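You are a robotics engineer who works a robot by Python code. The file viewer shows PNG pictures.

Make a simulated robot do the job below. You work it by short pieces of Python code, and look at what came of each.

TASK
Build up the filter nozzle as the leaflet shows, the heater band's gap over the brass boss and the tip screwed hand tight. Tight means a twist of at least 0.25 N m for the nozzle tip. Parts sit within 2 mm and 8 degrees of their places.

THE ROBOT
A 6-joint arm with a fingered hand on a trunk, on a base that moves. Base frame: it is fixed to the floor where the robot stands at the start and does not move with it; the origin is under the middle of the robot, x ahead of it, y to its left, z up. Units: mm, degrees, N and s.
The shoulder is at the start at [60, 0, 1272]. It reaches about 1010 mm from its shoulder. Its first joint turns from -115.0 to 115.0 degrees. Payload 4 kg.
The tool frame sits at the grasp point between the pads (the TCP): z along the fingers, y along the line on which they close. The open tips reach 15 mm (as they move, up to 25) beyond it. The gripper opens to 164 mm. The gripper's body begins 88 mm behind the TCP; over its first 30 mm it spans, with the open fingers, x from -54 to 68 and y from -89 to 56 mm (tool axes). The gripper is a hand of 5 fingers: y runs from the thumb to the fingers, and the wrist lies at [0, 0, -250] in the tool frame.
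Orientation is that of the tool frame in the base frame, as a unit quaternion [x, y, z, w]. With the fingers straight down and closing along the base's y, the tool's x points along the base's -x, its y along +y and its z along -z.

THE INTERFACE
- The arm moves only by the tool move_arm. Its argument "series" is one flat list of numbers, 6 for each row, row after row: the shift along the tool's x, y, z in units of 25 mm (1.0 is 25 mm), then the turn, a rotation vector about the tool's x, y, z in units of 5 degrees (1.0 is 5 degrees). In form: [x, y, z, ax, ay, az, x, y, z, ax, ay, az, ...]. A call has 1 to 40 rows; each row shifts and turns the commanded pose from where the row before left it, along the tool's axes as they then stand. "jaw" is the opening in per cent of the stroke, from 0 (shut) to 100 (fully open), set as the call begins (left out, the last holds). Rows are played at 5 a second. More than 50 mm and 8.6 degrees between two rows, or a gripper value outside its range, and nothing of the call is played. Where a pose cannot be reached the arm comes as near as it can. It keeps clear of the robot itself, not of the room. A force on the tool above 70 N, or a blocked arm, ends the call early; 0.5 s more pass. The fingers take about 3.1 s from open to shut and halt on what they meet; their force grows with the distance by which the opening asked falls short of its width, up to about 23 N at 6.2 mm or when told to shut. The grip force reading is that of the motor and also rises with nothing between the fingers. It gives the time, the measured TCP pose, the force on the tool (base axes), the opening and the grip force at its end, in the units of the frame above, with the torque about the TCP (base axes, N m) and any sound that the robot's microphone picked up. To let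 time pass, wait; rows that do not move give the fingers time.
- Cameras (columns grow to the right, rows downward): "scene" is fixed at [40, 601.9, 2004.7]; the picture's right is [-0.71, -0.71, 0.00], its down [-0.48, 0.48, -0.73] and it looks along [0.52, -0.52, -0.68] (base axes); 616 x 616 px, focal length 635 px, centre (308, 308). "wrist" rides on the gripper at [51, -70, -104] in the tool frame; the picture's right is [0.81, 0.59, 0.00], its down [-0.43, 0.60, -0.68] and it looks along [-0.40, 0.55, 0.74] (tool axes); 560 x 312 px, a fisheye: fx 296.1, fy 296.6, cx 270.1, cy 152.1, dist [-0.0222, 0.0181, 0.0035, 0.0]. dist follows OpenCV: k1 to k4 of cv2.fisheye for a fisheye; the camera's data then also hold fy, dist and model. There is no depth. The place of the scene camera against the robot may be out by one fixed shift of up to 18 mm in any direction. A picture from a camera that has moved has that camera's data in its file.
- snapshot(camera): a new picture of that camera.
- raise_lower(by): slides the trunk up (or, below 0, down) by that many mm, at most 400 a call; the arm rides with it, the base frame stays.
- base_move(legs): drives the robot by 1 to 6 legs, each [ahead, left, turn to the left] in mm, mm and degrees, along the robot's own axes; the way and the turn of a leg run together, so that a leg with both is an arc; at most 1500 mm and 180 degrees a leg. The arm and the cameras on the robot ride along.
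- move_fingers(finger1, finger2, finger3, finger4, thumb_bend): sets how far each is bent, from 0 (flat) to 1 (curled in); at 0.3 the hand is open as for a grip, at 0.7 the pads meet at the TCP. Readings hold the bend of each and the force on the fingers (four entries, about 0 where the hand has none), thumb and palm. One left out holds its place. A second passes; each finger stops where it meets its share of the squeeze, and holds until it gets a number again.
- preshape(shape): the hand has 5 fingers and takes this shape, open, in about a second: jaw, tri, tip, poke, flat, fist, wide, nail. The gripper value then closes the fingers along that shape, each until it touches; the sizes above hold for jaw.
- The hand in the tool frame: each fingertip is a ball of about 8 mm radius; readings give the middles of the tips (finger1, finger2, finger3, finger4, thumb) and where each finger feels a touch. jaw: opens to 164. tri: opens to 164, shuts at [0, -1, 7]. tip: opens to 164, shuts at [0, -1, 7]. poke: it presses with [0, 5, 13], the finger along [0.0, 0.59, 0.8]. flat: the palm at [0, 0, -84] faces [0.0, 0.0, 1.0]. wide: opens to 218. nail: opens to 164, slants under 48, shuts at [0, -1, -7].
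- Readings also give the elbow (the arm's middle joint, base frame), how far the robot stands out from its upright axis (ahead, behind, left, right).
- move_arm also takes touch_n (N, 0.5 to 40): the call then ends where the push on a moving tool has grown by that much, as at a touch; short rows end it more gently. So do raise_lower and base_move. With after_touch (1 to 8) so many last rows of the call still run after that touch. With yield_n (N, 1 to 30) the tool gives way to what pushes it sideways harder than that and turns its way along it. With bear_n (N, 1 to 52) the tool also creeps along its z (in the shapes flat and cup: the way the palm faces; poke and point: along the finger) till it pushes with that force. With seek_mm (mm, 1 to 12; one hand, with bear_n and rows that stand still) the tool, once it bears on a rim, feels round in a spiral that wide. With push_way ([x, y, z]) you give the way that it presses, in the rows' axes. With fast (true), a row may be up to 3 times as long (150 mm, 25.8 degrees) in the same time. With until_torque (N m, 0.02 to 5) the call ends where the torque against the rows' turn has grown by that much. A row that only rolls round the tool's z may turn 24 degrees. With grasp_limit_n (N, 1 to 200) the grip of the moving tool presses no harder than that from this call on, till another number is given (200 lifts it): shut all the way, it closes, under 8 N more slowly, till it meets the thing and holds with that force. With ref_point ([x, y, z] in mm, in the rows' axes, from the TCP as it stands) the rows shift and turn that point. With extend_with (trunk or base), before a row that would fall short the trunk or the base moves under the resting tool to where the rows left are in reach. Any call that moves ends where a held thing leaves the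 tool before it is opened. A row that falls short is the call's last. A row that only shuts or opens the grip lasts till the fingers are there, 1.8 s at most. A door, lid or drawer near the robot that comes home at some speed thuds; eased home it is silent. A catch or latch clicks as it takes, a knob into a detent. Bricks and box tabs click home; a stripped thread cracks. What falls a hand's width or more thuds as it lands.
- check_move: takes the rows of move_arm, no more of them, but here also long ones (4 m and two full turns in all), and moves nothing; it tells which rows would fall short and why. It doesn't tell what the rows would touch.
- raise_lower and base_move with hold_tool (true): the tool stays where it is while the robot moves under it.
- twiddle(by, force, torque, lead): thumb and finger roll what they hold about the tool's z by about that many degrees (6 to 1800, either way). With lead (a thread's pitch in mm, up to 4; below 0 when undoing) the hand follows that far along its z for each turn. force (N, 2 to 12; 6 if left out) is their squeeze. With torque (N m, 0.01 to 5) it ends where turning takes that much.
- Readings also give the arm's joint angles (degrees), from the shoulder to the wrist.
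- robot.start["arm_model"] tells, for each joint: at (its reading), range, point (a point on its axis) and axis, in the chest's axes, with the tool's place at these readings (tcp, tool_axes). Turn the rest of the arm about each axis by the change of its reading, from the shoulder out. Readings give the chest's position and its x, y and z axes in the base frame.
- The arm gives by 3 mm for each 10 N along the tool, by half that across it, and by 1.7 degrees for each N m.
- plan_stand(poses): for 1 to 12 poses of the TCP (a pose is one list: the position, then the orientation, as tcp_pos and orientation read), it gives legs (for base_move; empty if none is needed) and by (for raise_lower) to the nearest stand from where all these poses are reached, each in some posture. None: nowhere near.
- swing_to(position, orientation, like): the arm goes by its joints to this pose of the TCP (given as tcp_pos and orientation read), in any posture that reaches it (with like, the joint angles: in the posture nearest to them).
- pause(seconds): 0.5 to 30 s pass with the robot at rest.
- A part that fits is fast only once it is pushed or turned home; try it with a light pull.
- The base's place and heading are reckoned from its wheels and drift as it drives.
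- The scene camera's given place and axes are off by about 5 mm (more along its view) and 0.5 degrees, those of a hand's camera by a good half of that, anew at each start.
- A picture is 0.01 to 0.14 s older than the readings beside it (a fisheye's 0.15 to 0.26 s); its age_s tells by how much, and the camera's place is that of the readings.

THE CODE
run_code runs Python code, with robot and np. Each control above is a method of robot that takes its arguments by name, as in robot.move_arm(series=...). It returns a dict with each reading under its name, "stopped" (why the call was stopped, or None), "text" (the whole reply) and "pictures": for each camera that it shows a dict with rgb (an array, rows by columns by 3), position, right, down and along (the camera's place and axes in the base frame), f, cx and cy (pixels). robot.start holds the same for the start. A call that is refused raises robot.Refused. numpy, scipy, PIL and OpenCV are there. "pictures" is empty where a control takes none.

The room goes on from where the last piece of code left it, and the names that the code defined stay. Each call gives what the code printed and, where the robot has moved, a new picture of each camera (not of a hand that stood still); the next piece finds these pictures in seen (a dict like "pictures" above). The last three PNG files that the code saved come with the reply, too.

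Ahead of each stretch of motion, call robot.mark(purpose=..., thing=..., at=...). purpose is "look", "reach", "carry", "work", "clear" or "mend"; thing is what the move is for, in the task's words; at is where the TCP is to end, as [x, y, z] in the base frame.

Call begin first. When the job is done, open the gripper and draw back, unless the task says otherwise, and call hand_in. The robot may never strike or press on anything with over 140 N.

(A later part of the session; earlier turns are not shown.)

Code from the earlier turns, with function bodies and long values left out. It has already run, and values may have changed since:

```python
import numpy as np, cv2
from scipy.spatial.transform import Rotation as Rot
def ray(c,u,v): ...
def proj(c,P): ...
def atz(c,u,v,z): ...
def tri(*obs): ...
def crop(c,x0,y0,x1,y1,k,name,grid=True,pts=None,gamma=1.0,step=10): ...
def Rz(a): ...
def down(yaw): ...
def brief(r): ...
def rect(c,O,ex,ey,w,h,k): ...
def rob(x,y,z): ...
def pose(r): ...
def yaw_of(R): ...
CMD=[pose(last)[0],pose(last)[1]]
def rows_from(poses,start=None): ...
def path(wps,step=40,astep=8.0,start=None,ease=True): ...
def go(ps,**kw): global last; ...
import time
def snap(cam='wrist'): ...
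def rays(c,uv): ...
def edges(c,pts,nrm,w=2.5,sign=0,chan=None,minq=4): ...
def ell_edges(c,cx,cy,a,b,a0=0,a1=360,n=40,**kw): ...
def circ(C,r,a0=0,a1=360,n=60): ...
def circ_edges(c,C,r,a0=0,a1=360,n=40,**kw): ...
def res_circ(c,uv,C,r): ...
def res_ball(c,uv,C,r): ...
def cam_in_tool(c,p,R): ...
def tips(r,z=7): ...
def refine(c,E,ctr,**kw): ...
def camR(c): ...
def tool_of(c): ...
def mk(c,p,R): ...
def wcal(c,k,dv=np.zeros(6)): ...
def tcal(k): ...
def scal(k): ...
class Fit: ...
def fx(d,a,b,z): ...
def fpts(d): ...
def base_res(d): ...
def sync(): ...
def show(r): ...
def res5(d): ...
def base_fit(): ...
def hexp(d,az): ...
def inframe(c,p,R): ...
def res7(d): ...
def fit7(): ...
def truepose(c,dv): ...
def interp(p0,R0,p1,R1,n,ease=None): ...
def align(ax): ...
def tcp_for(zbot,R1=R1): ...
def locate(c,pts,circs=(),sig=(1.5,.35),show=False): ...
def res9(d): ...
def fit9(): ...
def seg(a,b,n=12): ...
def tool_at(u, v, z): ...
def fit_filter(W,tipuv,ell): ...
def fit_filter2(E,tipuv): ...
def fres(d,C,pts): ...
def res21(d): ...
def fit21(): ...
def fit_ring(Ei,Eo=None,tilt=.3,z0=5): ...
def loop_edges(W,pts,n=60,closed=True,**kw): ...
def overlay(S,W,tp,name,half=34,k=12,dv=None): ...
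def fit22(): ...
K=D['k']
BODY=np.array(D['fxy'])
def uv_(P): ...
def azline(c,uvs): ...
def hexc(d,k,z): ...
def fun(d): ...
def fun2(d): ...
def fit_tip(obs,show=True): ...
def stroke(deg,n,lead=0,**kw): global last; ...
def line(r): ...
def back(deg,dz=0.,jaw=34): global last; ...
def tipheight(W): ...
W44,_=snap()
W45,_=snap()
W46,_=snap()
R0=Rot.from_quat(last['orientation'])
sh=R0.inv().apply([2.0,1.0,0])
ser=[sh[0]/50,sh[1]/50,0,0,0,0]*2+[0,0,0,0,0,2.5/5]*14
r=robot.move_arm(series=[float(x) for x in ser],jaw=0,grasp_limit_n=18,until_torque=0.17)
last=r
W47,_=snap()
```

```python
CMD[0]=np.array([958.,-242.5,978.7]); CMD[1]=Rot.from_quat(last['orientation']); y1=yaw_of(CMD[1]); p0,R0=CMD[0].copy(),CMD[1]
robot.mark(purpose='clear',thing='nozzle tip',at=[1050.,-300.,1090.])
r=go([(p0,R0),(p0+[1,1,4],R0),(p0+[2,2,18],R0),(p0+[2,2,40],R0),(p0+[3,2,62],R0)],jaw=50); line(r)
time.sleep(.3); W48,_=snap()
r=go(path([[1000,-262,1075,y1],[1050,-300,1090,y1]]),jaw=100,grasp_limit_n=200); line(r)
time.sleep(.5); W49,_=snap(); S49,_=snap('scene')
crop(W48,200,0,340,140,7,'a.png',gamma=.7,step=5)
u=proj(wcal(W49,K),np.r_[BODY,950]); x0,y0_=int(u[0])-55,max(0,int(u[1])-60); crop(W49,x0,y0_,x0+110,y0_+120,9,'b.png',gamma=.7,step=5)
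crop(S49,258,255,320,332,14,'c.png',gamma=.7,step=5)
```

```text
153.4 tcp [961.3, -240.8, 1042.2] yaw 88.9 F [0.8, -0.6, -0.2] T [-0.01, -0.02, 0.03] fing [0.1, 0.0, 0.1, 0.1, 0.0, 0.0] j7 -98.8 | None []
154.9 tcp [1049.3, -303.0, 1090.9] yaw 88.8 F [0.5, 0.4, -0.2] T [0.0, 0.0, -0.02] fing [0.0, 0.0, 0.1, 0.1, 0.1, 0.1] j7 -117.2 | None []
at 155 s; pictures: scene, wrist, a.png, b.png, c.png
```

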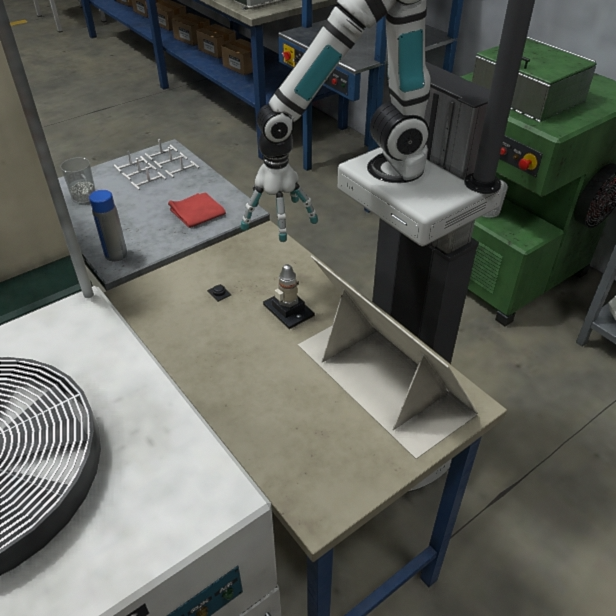

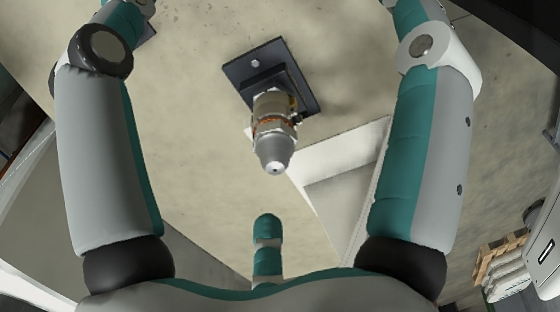

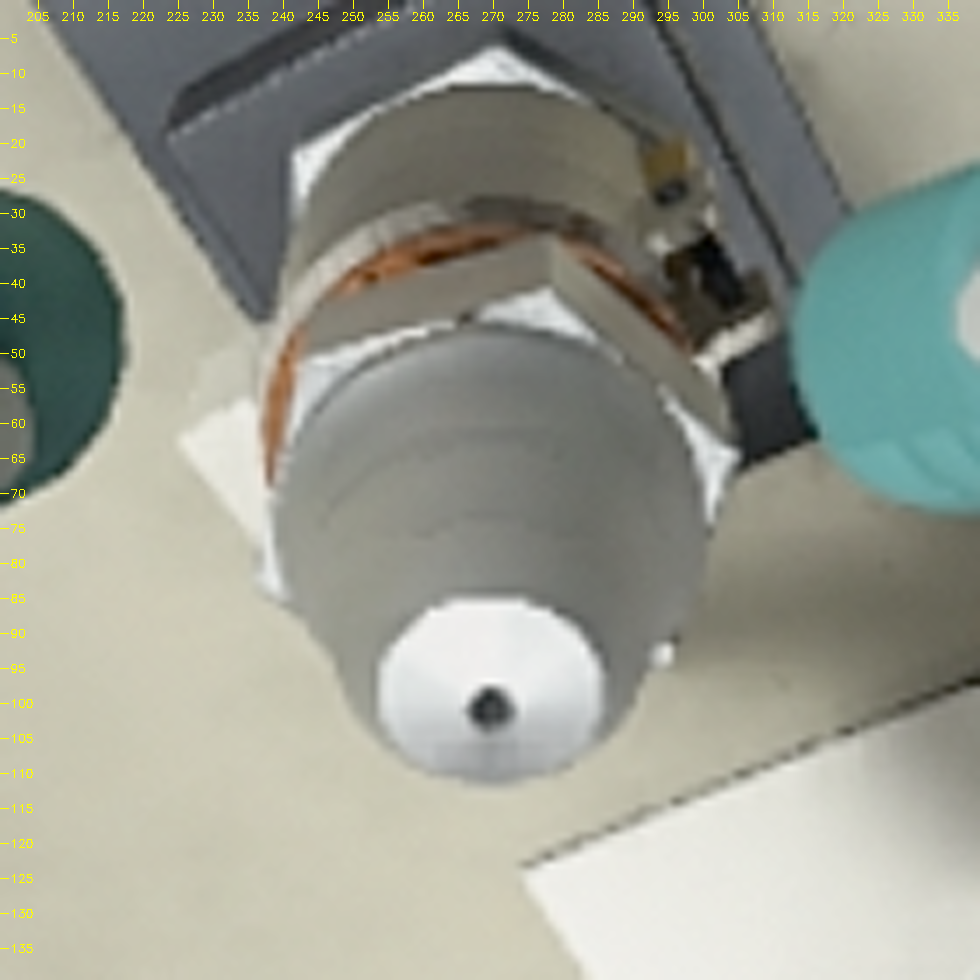

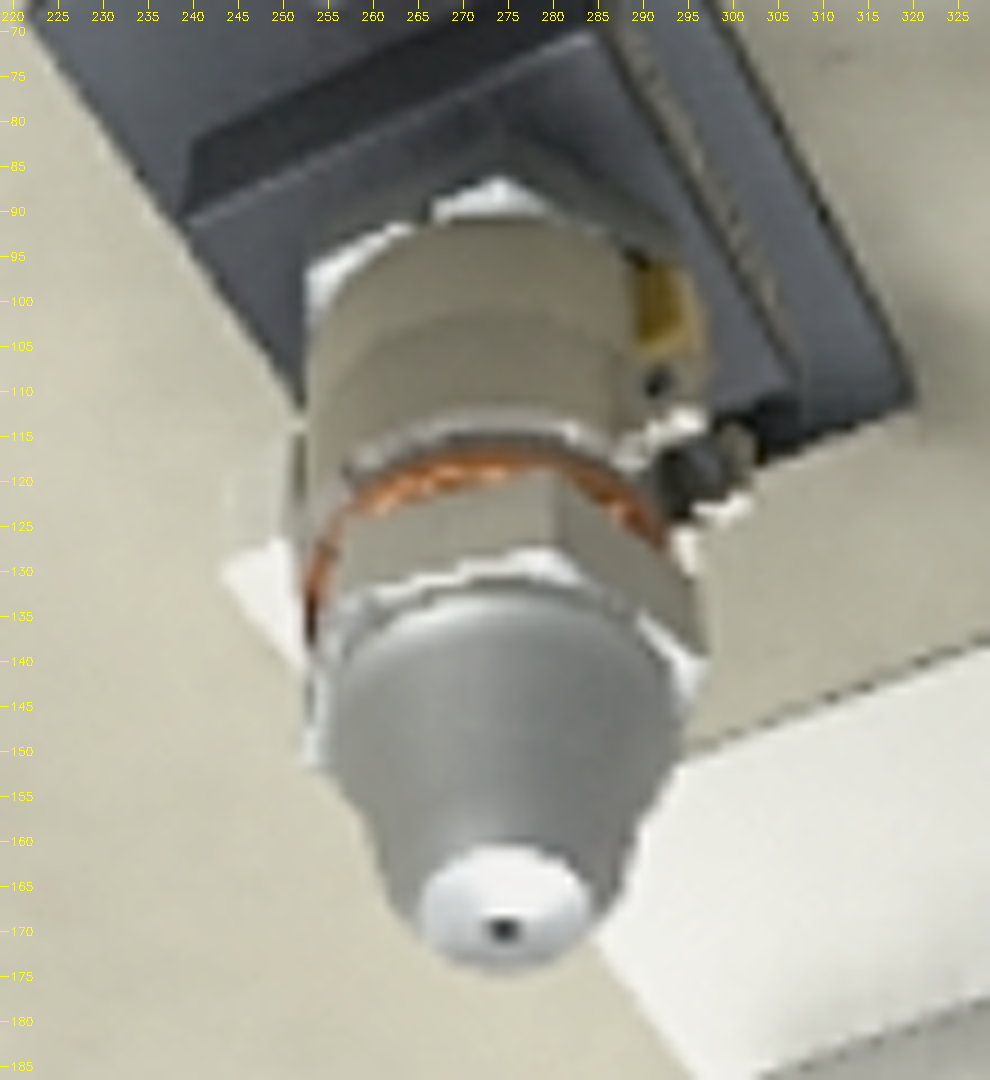

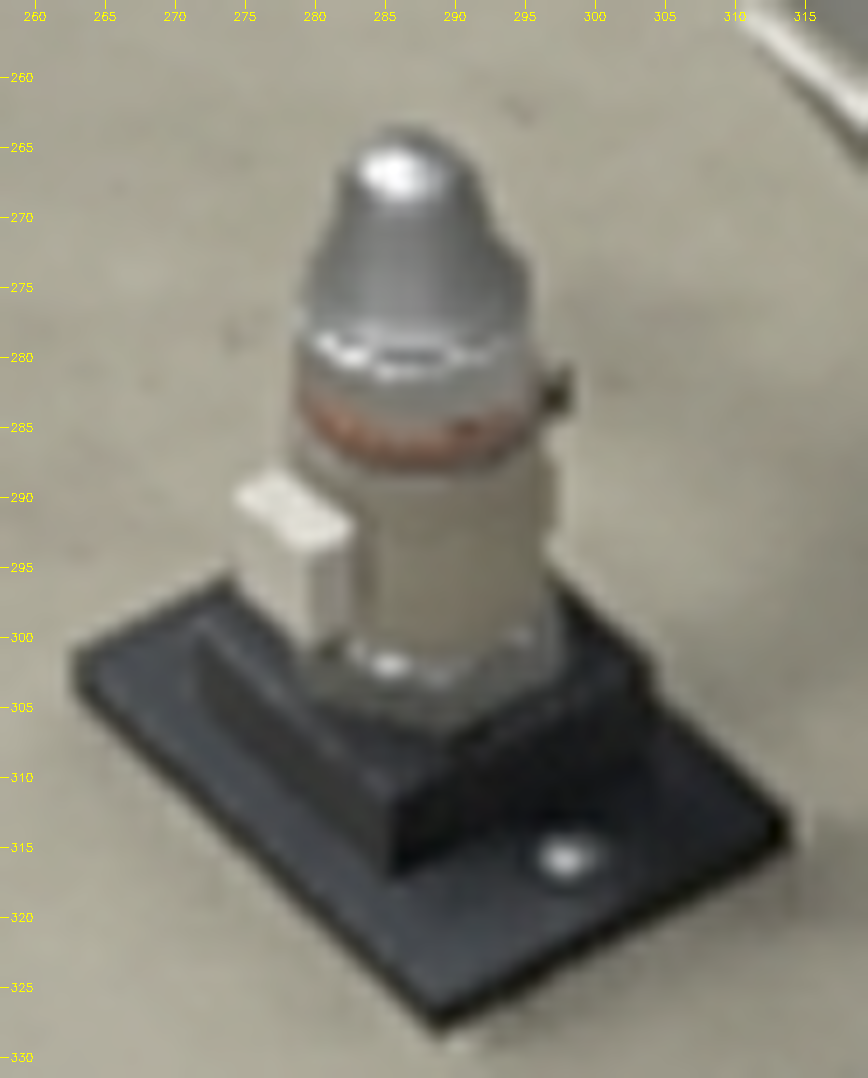

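Request:
hand_in()

```text
Handed in.
```

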